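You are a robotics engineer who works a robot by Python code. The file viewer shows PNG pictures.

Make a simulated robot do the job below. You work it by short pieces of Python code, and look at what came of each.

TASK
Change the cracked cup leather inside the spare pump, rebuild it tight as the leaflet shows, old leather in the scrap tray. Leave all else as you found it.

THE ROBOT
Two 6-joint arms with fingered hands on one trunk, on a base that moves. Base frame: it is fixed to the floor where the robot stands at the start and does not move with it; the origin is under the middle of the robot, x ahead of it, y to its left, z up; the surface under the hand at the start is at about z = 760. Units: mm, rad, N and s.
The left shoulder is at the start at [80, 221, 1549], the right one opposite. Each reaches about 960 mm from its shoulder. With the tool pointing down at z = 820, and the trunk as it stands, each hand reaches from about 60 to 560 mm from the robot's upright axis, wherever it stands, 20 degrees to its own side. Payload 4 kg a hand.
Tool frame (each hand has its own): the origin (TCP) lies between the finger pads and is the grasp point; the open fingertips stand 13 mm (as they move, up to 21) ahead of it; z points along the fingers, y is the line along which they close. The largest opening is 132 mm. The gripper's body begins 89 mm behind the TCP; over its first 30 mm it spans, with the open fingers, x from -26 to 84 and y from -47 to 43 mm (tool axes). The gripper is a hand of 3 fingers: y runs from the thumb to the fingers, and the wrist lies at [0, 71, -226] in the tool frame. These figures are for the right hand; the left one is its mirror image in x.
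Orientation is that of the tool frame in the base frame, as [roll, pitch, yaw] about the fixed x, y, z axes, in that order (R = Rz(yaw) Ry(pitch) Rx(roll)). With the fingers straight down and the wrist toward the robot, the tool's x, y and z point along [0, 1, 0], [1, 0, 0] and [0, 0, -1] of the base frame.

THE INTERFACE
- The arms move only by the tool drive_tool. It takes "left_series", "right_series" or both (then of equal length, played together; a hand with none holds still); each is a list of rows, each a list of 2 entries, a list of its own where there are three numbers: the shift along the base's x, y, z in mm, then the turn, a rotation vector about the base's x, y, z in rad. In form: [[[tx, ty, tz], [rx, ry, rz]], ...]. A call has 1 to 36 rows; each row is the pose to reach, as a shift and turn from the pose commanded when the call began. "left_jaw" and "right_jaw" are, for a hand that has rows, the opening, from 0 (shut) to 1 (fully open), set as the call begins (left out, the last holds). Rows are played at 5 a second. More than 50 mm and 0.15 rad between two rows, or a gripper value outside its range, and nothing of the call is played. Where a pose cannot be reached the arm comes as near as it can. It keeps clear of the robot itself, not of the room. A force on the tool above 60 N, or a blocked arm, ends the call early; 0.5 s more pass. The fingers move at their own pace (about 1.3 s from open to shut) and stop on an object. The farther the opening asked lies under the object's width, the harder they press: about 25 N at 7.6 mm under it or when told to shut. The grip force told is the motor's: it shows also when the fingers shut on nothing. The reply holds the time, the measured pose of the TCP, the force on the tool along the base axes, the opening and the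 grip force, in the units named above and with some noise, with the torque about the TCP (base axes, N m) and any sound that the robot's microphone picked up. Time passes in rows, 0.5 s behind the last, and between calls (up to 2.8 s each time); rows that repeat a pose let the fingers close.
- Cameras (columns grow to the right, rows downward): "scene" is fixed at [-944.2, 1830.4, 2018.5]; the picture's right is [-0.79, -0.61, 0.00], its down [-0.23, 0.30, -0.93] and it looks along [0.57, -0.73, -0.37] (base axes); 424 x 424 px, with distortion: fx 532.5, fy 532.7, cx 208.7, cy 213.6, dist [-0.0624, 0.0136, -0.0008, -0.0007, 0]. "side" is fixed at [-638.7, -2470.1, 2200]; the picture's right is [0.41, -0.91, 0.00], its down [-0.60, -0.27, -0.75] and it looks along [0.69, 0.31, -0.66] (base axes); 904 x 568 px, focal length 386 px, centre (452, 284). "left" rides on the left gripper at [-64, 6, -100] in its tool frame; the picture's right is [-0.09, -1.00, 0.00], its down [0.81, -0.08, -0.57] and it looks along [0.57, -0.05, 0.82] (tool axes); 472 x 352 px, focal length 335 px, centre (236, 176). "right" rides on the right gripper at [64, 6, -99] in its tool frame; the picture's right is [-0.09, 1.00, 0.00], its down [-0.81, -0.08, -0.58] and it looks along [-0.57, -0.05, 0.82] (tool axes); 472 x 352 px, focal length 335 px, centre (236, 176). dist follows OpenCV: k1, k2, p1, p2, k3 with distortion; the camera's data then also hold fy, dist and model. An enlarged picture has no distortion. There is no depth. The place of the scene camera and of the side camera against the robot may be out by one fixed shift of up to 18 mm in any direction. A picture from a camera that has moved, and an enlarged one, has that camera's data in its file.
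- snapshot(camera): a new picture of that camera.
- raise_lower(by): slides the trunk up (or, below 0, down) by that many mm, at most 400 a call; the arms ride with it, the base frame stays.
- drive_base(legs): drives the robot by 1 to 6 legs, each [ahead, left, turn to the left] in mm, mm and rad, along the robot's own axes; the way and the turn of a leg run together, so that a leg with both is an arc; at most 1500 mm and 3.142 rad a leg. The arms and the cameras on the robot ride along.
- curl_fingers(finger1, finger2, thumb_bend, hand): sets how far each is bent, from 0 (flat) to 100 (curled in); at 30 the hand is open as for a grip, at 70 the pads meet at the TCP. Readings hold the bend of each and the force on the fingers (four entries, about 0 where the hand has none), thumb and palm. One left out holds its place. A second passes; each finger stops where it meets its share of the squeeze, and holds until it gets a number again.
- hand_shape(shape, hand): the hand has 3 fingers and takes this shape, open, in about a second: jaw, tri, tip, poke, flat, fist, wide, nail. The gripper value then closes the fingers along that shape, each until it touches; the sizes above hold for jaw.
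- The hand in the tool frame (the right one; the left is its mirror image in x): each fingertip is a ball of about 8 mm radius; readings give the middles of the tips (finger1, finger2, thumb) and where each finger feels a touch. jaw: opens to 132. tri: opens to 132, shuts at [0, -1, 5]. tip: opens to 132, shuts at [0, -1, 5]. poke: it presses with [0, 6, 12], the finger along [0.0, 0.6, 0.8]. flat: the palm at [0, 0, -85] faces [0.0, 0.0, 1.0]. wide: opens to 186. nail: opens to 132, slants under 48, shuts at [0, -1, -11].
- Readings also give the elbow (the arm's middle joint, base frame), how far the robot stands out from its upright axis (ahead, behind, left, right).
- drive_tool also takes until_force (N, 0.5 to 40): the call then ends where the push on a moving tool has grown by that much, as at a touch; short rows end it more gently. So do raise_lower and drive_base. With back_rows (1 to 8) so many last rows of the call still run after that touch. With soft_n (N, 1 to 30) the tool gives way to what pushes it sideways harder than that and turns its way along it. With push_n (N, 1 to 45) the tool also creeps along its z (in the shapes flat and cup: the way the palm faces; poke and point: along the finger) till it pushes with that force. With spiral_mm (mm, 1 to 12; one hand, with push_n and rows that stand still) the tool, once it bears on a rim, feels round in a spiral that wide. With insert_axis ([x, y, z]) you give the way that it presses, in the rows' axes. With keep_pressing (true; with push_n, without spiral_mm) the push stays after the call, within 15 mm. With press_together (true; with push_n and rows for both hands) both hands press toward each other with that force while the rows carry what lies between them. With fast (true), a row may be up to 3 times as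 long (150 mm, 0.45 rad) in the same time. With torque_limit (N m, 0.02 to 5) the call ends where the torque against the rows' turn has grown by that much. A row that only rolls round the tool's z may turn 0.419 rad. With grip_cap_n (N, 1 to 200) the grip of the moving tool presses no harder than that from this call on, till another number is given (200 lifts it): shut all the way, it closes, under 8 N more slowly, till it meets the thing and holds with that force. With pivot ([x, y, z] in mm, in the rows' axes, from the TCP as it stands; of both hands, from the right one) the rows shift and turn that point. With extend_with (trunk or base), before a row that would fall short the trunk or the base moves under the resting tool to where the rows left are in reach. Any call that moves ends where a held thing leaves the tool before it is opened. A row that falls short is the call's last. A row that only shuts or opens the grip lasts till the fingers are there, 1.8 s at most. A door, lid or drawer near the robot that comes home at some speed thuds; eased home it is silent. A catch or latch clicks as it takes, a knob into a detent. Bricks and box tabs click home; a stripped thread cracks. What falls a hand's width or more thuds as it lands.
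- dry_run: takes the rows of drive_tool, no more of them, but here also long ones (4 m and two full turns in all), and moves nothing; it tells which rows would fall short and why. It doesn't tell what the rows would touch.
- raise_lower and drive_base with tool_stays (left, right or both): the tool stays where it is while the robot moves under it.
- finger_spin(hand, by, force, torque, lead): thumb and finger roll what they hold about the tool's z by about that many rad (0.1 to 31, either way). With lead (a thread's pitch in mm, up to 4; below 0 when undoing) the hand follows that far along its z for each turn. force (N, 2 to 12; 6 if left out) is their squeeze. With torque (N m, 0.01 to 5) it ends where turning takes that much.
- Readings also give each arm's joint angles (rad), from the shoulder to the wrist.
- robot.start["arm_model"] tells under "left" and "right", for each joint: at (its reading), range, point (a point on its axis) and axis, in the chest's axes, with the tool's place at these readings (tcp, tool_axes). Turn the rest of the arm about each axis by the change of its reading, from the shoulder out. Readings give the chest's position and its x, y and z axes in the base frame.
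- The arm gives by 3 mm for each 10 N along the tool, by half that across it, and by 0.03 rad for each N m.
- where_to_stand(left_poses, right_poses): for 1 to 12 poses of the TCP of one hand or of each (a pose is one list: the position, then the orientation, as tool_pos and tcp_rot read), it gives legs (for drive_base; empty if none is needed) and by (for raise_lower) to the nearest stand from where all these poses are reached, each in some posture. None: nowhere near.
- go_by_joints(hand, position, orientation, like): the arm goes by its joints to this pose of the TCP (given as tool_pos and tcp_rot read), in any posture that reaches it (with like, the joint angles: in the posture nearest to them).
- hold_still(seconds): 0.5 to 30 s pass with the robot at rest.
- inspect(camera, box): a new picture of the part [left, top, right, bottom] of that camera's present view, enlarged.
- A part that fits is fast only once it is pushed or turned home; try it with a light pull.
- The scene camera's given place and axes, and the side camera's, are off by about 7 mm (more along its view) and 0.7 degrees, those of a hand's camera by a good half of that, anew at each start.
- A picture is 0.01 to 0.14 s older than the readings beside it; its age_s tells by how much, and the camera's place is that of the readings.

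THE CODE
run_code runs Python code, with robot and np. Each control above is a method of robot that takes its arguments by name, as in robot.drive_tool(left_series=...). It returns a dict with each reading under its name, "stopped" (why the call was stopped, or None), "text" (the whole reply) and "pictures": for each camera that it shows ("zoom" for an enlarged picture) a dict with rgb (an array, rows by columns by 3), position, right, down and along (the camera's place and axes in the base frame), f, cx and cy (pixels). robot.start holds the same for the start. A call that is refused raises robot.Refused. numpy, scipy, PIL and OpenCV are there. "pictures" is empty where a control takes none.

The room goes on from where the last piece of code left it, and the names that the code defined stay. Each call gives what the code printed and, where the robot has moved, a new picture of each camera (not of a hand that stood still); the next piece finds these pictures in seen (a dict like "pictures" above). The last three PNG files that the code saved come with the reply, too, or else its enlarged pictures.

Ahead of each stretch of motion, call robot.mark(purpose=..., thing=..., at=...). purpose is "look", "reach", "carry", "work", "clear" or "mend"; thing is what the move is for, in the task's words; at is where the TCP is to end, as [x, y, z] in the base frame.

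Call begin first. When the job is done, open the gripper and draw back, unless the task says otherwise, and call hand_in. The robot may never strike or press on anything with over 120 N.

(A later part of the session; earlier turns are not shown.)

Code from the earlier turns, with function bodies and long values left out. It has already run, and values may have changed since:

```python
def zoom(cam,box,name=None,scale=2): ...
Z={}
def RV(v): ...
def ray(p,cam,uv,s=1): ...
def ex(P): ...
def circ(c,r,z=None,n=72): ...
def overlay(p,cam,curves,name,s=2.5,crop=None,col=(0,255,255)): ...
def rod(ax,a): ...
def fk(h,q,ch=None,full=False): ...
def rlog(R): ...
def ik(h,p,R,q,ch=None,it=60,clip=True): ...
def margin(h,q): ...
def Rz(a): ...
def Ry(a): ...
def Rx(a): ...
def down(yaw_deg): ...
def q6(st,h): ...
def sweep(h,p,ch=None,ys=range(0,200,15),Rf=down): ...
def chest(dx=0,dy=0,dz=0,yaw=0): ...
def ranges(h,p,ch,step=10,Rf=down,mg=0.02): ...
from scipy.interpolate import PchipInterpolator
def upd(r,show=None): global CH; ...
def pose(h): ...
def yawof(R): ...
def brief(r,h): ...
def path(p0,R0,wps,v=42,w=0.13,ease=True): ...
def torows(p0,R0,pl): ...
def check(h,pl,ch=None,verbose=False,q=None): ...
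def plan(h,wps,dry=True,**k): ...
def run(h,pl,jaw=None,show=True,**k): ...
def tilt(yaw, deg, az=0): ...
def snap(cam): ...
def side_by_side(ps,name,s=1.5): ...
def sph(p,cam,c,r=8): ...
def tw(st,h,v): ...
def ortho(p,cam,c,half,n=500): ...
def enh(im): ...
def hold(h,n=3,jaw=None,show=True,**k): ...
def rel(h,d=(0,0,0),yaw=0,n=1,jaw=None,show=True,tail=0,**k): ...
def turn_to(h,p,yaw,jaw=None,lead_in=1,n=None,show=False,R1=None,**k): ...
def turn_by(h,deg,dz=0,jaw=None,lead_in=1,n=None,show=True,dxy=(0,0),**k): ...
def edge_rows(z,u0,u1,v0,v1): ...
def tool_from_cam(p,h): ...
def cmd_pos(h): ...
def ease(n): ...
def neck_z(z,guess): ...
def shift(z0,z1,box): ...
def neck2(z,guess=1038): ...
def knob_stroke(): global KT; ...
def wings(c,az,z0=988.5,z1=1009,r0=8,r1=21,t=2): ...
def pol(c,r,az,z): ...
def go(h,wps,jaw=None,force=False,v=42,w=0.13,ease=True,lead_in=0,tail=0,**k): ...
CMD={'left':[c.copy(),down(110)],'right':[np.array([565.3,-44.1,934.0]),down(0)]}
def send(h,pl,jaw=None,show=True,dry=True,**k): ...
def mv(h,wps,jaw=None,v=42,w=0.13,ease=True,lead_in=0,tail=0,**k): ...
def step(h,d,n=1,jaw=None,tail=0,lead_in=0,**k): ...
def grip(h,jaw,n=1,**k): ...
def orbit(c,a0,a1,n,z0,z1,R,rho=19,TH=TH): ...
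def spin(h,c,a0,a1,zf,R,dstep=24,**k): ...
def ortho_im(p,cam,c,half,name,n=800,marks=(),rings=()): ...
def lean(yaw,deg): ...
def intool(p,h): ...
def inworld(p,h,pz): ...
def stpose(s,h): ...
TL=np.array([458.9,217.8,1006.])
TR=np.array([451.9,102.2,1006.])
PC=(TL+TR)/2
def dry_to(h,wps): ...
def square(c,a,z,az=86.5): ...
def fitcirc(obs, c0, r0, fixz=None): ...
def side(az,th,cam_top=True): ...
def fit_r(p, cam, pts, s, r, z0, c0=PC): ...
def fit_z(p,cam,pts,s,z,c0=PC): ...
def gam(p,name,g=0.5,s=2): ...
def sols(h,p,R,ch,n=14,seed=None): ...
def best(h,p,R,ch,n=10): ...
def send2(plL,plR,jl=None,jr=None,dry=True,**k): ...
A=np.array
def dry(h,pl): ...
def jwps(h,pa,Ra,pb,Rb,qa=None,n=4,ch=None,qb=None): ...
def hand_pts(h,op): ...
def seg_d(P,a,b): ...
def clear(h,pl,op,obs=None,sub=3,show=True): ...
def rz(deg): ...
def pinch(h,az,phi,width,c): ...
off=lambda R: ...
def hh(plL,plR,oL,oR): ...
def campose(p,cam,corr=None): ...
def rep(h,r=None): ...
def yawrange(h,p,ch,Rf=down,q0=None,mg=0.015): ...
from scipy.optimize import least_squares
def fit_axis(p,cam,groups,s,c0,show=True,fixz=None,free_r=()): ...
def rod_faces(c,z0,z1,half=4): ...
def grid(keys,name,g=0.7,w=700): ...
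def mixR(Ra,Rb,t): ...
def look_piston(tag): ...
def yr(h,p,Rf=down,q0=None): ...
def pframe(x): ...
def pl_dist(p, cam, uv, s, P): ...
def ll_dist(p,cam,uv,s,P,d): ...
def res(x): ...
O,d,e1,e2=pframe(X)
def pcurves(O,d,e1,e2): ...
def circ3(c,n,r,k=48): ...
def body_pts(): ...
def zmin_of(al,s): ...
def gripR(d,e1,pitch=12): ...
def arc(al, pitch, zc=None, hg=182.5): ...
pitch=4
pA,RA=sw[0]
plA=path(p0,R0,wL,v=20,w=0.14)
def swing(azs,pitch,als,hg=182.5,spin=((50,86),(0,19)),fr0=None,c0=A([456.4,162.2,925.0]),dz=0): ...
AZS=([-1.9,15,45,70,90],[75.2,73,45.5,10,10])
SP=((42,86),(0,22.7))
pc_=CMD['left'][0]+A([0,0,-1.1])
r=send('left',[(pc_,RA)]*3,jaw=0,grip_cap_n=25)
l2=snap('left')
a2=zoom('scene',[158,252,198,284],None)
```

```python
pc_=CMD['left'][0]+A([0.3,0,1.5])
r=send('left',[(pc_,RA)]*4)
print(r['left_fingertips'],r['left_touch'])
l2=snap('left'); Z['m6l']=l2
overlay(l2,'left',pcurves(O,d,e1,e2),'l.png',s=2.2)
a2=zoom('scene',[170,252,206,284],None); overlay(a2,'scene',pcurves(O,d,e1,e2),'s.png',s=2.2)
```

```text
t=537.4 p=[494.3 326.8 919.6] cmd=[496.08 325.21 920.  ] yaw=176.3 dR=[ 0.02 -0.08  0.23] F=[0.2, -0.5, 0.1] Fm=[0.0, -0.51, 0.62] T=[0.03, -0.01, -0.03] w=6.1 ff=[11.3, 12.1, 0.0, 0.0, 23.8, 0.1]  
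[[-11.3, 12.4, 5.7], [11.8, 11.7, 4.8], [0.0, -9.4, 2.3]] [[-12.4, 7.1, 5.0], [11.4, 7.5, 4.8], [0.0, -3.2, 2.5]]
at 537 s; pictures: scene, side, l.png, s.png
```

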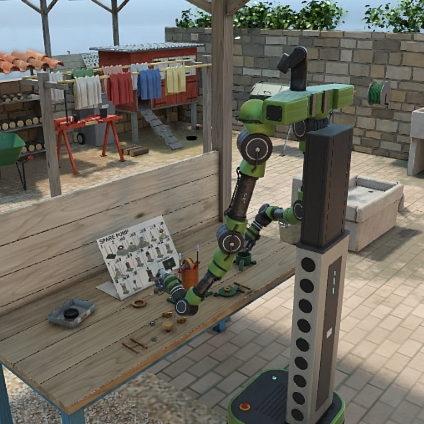

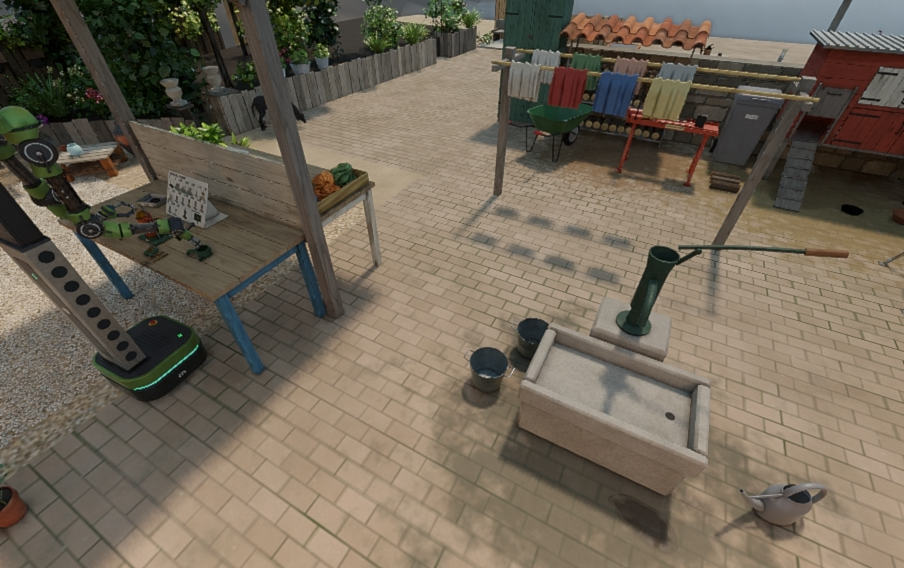

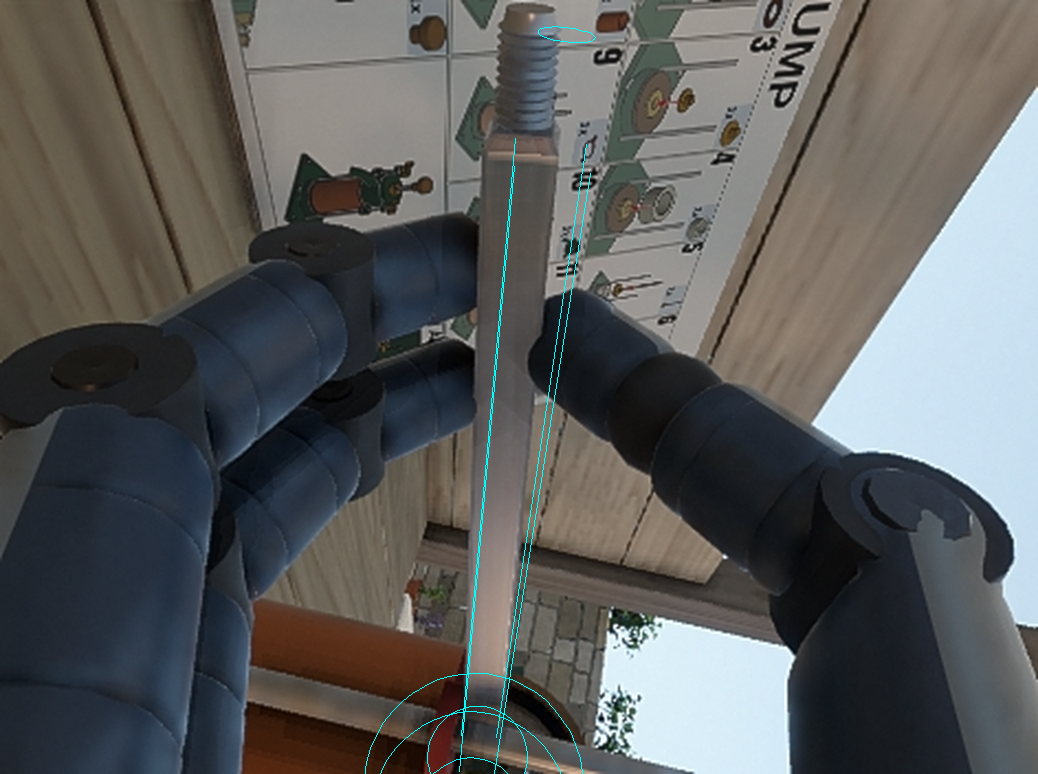

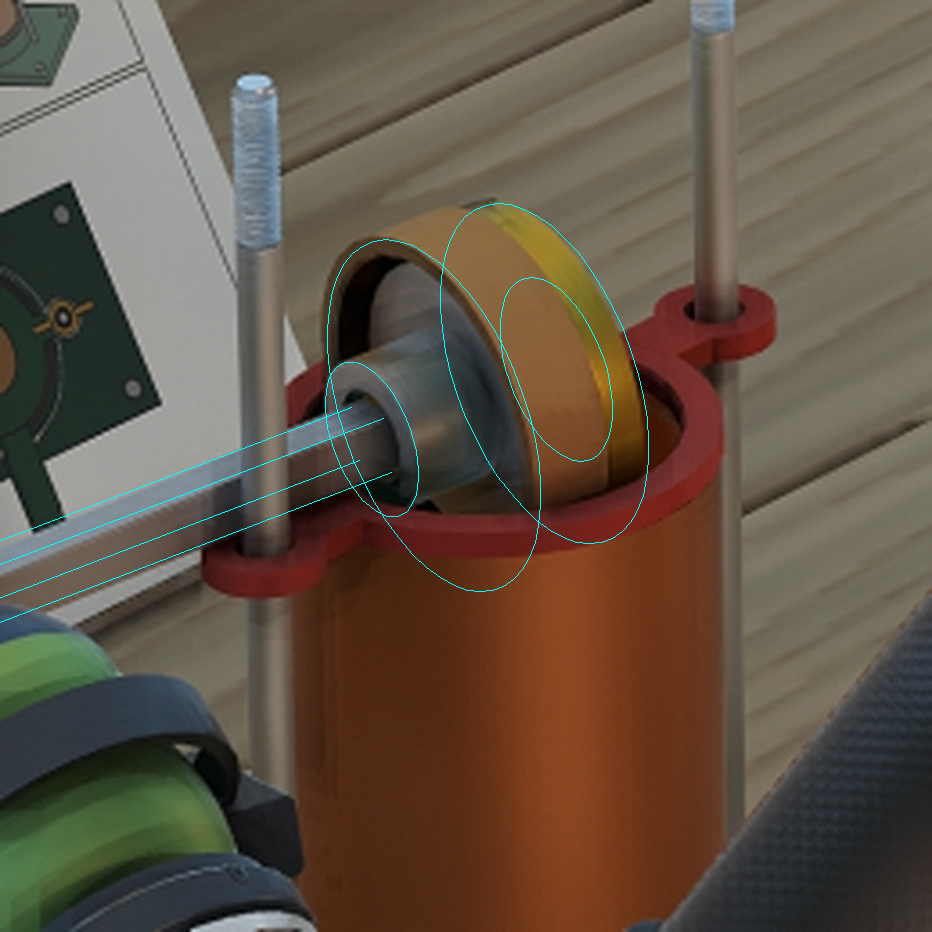

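```python
def sw_rows(als,dz=0):
    out=[]
    for al,(p_,R_) in zip(als,swing(AZS,pitch,als,spin=SP,dz=dz)):
        f=(al+1.9)/91.9
        out.append((p_+A([1.2,0,-0.2])*(1-f)+A([1.5,1.0,2.6])*f,R_))
    return out
robot.mark(purpose='mend',thing='piston',at=[453,162,1100])
pl=sw_rows([0,3,7,11,15,19,23,27,31,35])
r=send('left',pl,until_force=9)
print(r['left_fingertips'],r['left_touch'],r.get('heard'))
def look_m(tag):
    a2=zoom('scene',[170,240,210,280],None); b2=zoom('side',[130,200,160,222],None); l2=snap('left')
    Z[tag+'s']=a2; Z[tag+'d']=b2; Z[tag+'l']=l2
    gam(a2,'s.png',0.75,2.2); gam(b2,'b.png',0.7,1.2); gam(l2,'l.png',0.75,2)
look_m('m7')
```

```text
t=541.4 p=[506.2 304.2 987.7] cmd=[505.25 305.58 987.98] yaw=96.8 dR=[0. 0. 0.] F=[-1.9, -1.7, -2.7] Fm=None T=[0.05, -0.04, -0.03] w=6.7 ff=[11.3, 14.0, 0.1, 0.0, 24.3, 0.0] STOP stopped in row 8 (left hand): the force on the tool changed by as much 
[[-11.4, 12.6, 5.0], [11.6, 13.0, 5.0], [0.4, -8.5, 3.5]] [[-11.5, 7.6, 5.0], [12.2, 7.3, 4.4], [0.6, -2.6, 2.9]] None
at 541 s; pictures: scene, left, side, s.png, b.png, l.png
```

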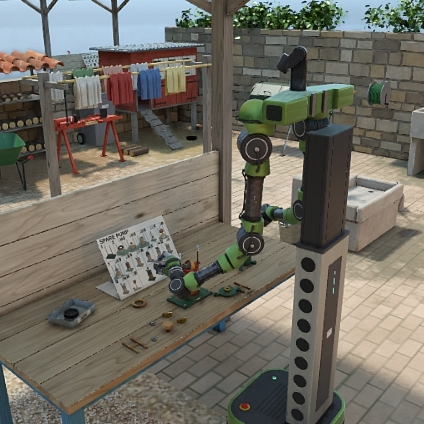

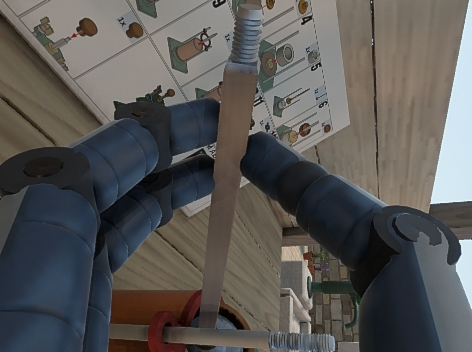

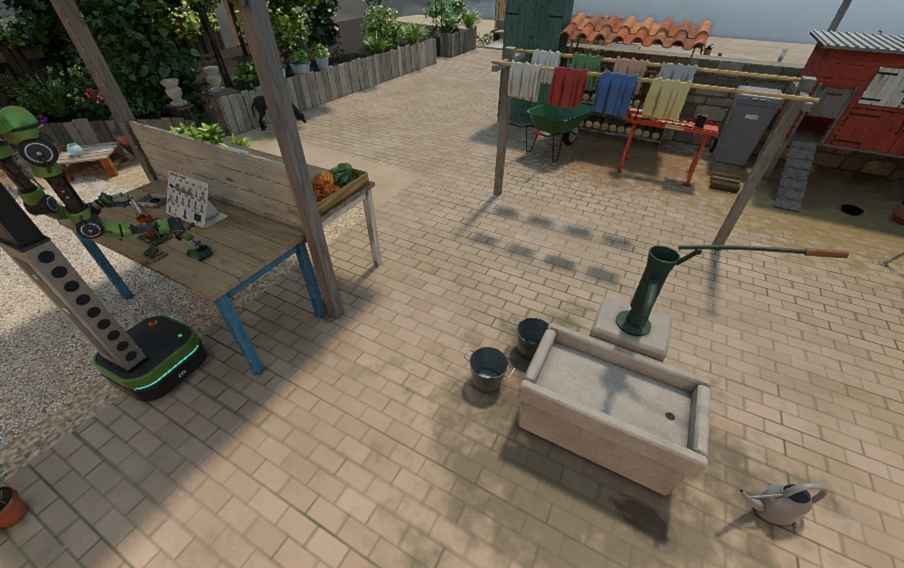

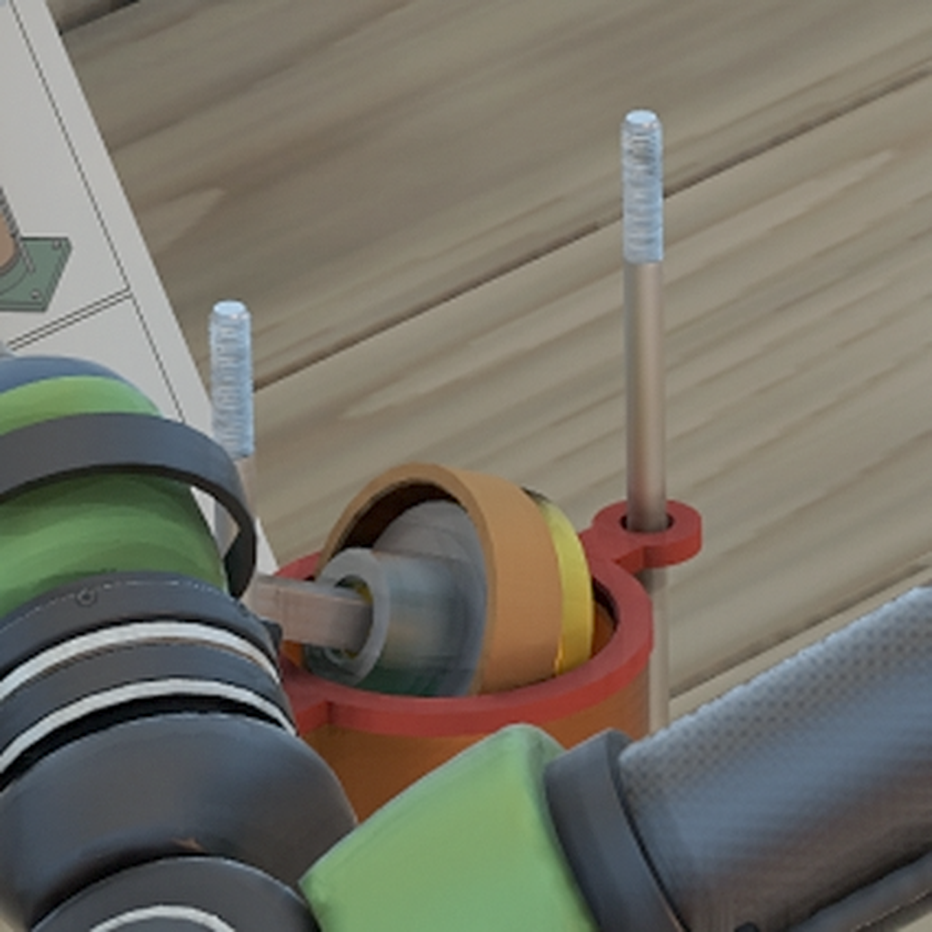

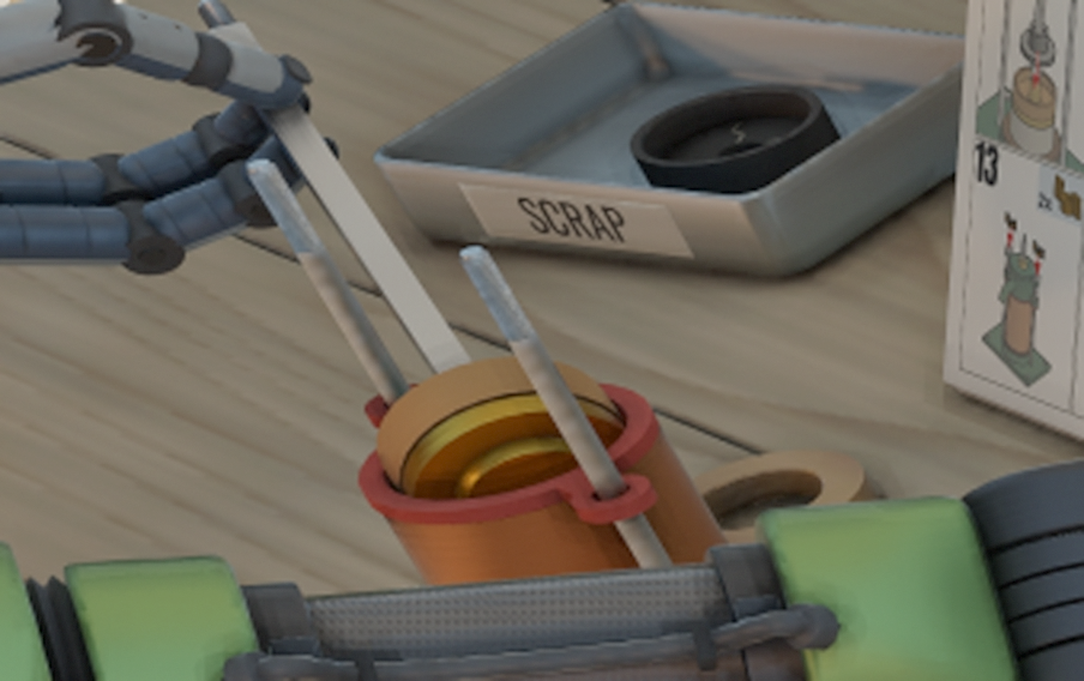

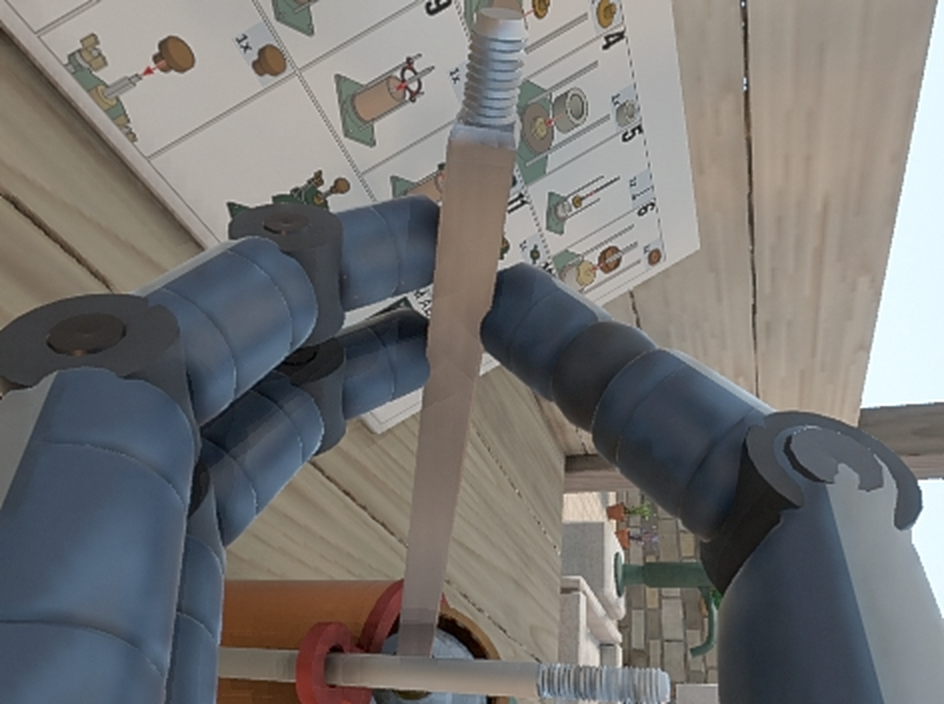

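```python
def fit_piston(x0,edges=(),rims=(),pts=(),show=True):
    def res(x):
        O_,d_,e1_,e2_=pframe(x); out=[]
        for p,cam,s,uv,(i,j),w in edges: out.append(w*ll_dist(p,cam,uv,s,O_+5*i*e1_+5*j*e2_,d_))
        for p,cam,s,uvs,h,r_,w in rims:
            for uv in uvs:
                o,dd=ray(p,cam,uv,s); cc=O_+h*d_; C=circ3(cc,d_,r_,360); W=C-o; out.append(w*np.min(np.linalg.norm(W-np.outer(W@dd,dd),axis=1)))
        for p,cam,s,uv,(i,j,h),w in pts: out+=list(w*pl_dist(p,cam,uv,s,O_+5*i*e1_+5*j*e2_+h*d_))
        return A(out)
    s_=least_squares(res,A(x0,float)); O_,d_,e1_,e2_=pframe(s_.x)
    if show: print('X',np.round(s_.x,1),'rms',np.sqrt(np.mean(s_.fun**2)).round(2),'ball',np.round(O_+15*d_,1))
    return s_.x
a2,b2,l2=Z['m7s'],Z['m7d'],Z['m7l']
X2=fit_piston([451,148,915,70,23,-10],
  edges=[(l2,'left',2,uv,(-1,-1),1) for uv in [(447,143),(403,610)]]+[(l2,'left',2,uv,(-1,1),1) for uv in [(516,150),(435,610)]]+[(b2,'side',1.2,(330,152),(1,1),0.7),(b2,'side',1.2,(470,360),(1,1),0.7),(b2,'side',1.2,(310,180),(-1,1),0.7),(b2,'side',1.2,(438,370),(-1,1),0.7)],
  rims=[(a2,'scene',2.2,[(322,560),(350,505),(400,468),(435,464),(470,485),(492,550),(497,620),(485,680)],26.7,32.4,1),(a2,'scene',2.2,[(560,510),(583,550),(594,610)],2.7,31.5,1)],
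  pts=[(l2,'left',2,(447,143),(-1,-1,216),1),(l2,'left',2,(516,150),(-1,1,216),1)])
F2=pframe(X2); cs=pcurves(*F2)+[circ(A([PC[0],PC[1],0]),33.7,917),circ(A([TL[0],TL[1],0]),5,917),circ(A([TR[0],TR[1],0]),5,917)]
overlay(a2,'scene',cs,'s.png',s=2.2); overlay(b2,'side',cs,'b.png',s=1.2); overlay(l2,'left',cs,'l.png',s=2)
P,Rr=pose('left'); hg_=(P-F2[0])@F2[1]; print('grip height',hg_,'rod in tool',Rr.T@(F2[0]+hg_*F2[1]-P),'dir in tool',Rr.T@F2[1], 'e1 in tool',Rr.T@F2[2])
print(r['text'][-300:])
```

```text
X [450.5 148.9 908.5  69.8  24.6  -2.6] rms 0.4 ball [455.2 161.7 914.8]
grip height 182.9822273487203 rod in tool [-0.25  3.03  1.83] dir in tool [-1.   -0.03 -0.08] e1 in tool [-0.08 -0.15  0.99]
28.0, 290.0, 477.0, 421.0]
chest position: [2.4, 0.6, 1549.8]
chest axes: [[1.0, 0.0014, -0.0015], [-0.0014, 1.0, 0.0], [0.0015, 0.0, 1.0]]
stopped in row 8 (left hand): the force on the tool changed by as much as was asked; the commanded pose now lies on the row's line, as far along as the tool got
at 541 s; pictures: s.png, b.png, l.png
```

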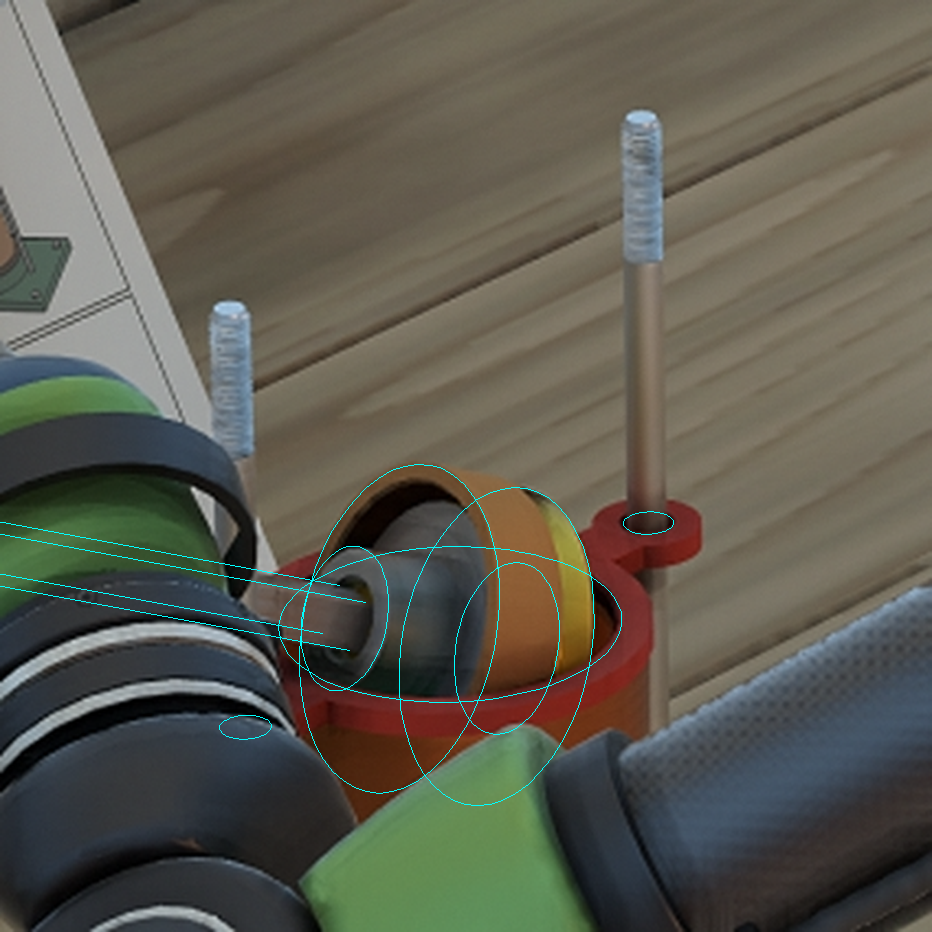

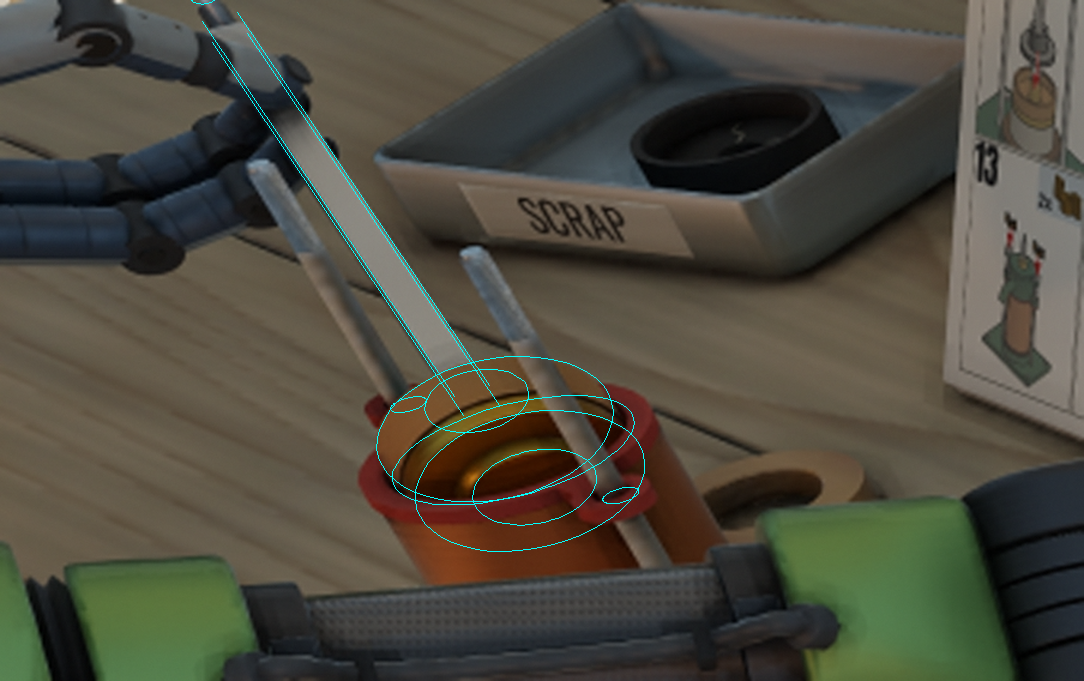

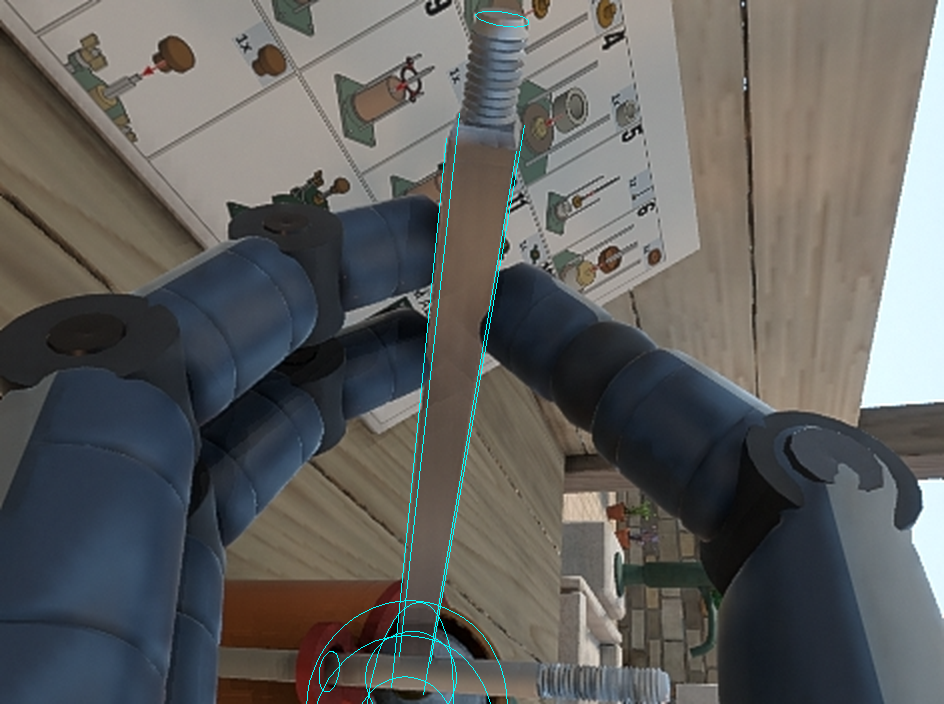

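```python
def swing2(als,zcs,hg=183.0):
    fr=np.c_[e1,d,e2]; dprev=fr[:,1].copy(); out=[]
    fine=np.r_[np.arange(-1.9,90,0.25),90]; Fs=[]; f_=PchipInterpolator(AZS[0],AZS[1])
    for al in fine:
        az=np.radians(f_(al)); dd=A([np.cos(az)*np.cos(np.radians(al)),np.sin(az)*np.cos(np.radians(al)),np.sin(np.radians(al))])
        w=np.cross(dprev,dd); fr=RV(w)@fr; dprev=dd
        Fs.append(RV(dd*np.radians(np.interp(al,SP[0],SP[1])))@fr)
    for al in als:
        fr=Fs[int(np.argmin(abs(fine-al)))]; f=np.clip((al-24.6)/(90-24.6),0,1)
        C=A([455.4,161.5*(1-f)+160.4*f,np.interp(al,*zcs)]); R_=gripR(fr[:,1],fr[:,0],pitch)
        tcp=C+(hg-15)*fr[:,1]-3.8*fr[:,0]-2.3*R_[:,1]     # actual TCP wanted
        out.append((tcp+A([0.0,0.8,0.6])*(1-f)+A([1.2,3.0,2.6])*f,R_))
    return out
ZCS=([24,45,60,70,80,90],[915.3,916.5,919,922,925,928])
print(CMD['left'][0], np.degrees(np.linalg.norm(rlog(CMD['left'][1]@swing2([24.6],ZCS)[0][1].T))))
als2=[24.6,28,32,36,40,44,48,52,56,60,63,66,69,72,75,78,81,84,87,90]
sw=swing2(als2,ZCS)
for al,(p_,R_) in zip(als2,sw): print(al,np.round(p_,1))
print(dry('left',sw[1:]))
```

```text
[505.25 305.58 987.98] 2.4255237871044457
24.6 [509.8 303.7 988.6]
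28 [515.6 296.2 998.1]
32 [ 522.3  286.2 1008.6]
36 [ 528.3  274.8 1018.6]
40 [ 532.7  262.6 1028.2]
44 [ 535.2  250.  1037.2]
48 [ 536.5  236.4 1046. ]
52 [ 537.4  220.6 1054.2]
56 [ 535.9  204.4 1061.8]
60 [ 531.2  190.1 1068.5]
63 [ 525.7  181.6 1073.5]
66 [ 518.9  175.6 1078.1]
69 [ 511.3  172.2 1082.2]
72 [ 503.2  170.5 1085.9]
75 [ 494.9  169.  1089.1]
78 [ 486.5  167.5 1091.9]
81 [ 478.1  165.9 1094.3]
84 [ 469.6  164.3 1096.2]
87 [ 461.   162.8 1097.6]
90 [ 452.7  161.3 1098.6]
ok
at 541 s; pictures: scene, side
```

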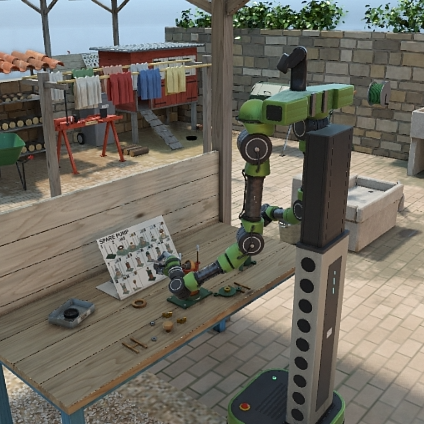

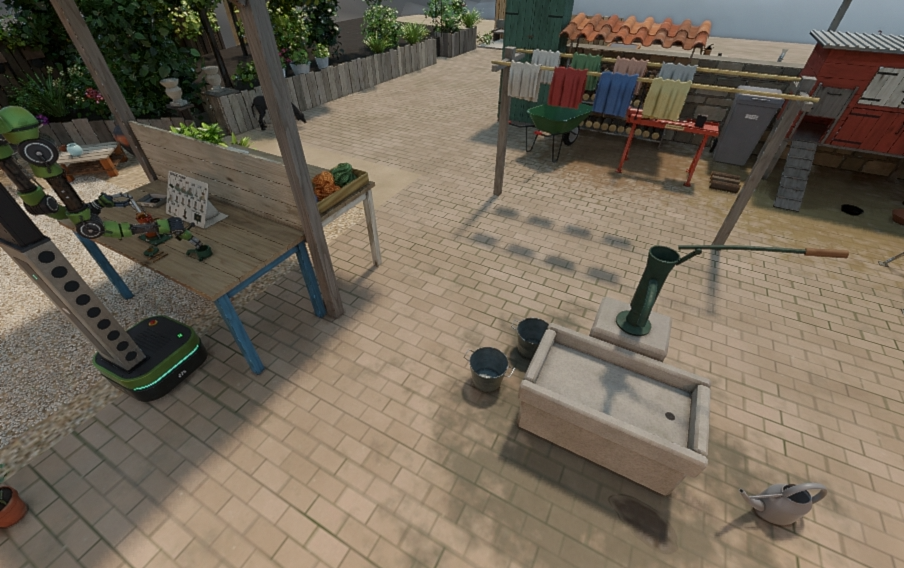

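```python
r=send('left',sw[1:10],until_force=9)
print(r['left_fingertips'],r['left_touch'],r.get('heard'))
look_m('m8')
```

```text
t=548.3 p=[ 529.4  188.  1066.3] cmd=[ 530.96  189.42 1068.88] yaw=77.8 dR=[0. 0. 0.] F=[-2.7, -0.4, -9.0] Fm=None T=[0.05, -0.04, -0.04] w=6.6 ff=[10.1, 15.2, 0.0, 0.0, 23.3, 0.1] STOP stopped in row 9 (left hand): the force on the tool changed by as much 
[[-11.4, 10.8, 4.4], [13.0, 11.9, 5.3], [-0.2, -8.5, 4.5]] [[-10.9, 5.8, 3.3], [11.9, 6.9, 5.0], [0.2, -5.3, 4.1]] None
at 548 s; pictures: scene, left, side, s.png, b.png, l.png
```

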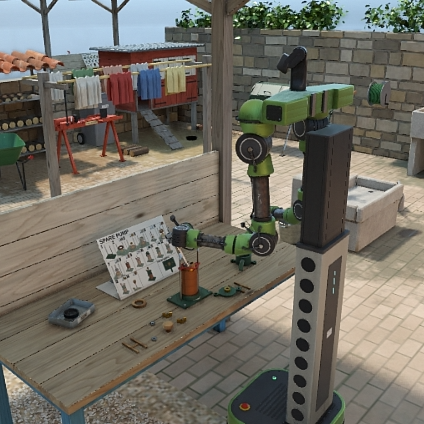

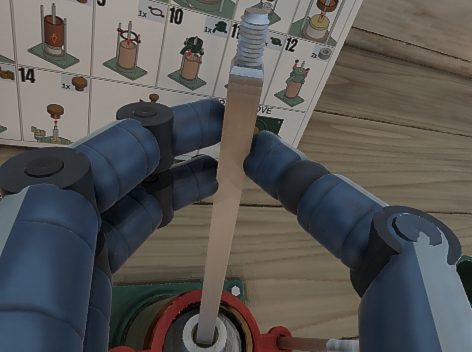

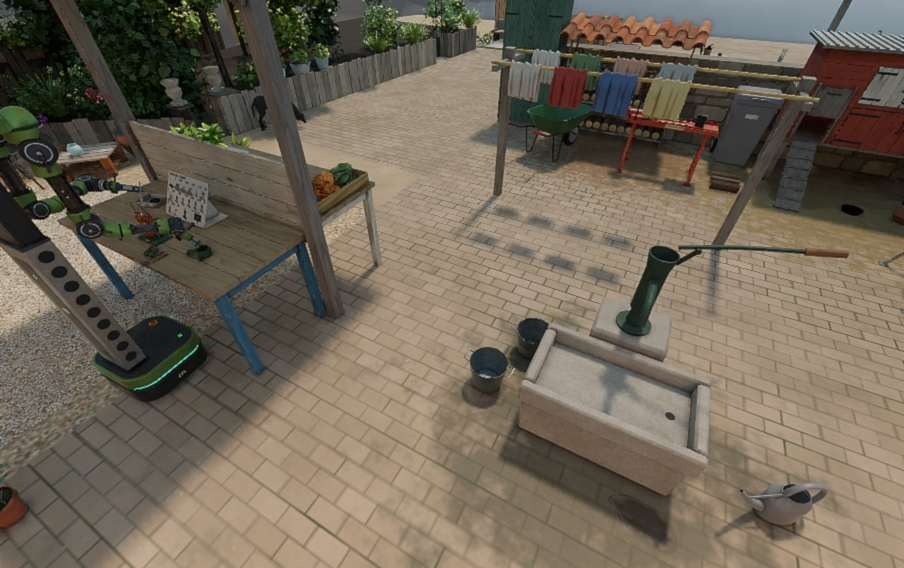

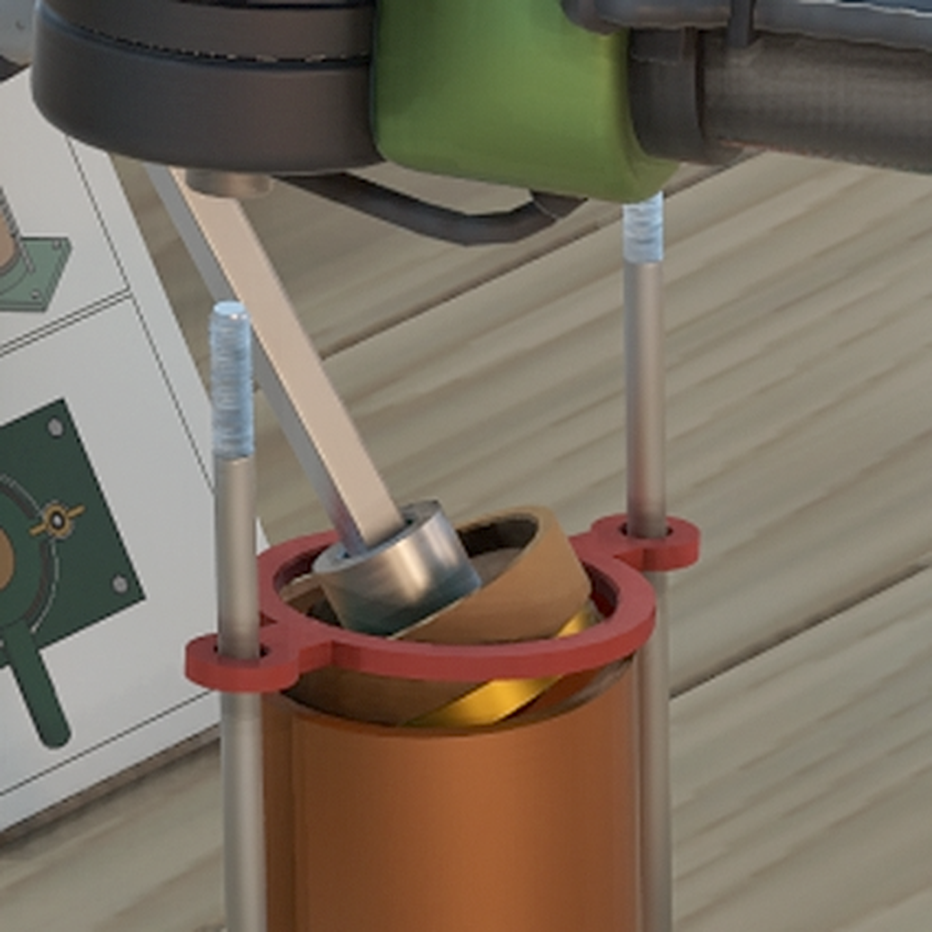

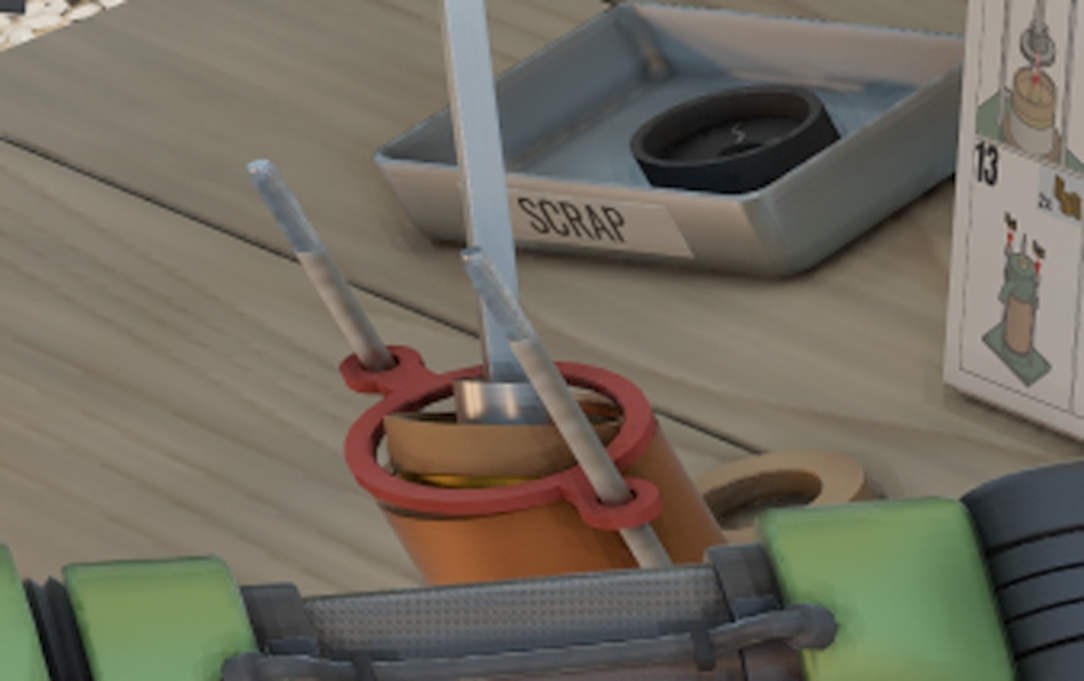

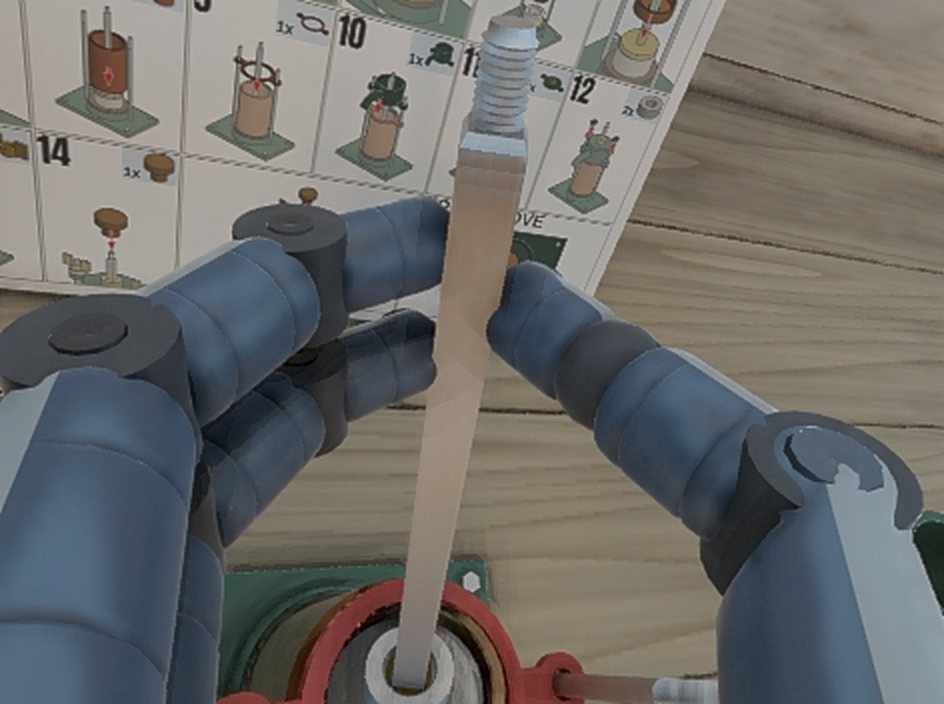

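```python
a2=zoom('scene',[178,254,202,278],None); b2=zoom('side',[138,210,154,221],None); l2=Z['m8l']
gam(a2,'s.png',0.7,3); gam(b2,'b.png',0.65,1.4)
l3=zoom('left',[110,250,330,352],None); gam(l3,'l.png',0.7,3)
```

```text
at 548 s; pictures: s.png, b.png, l.png
```

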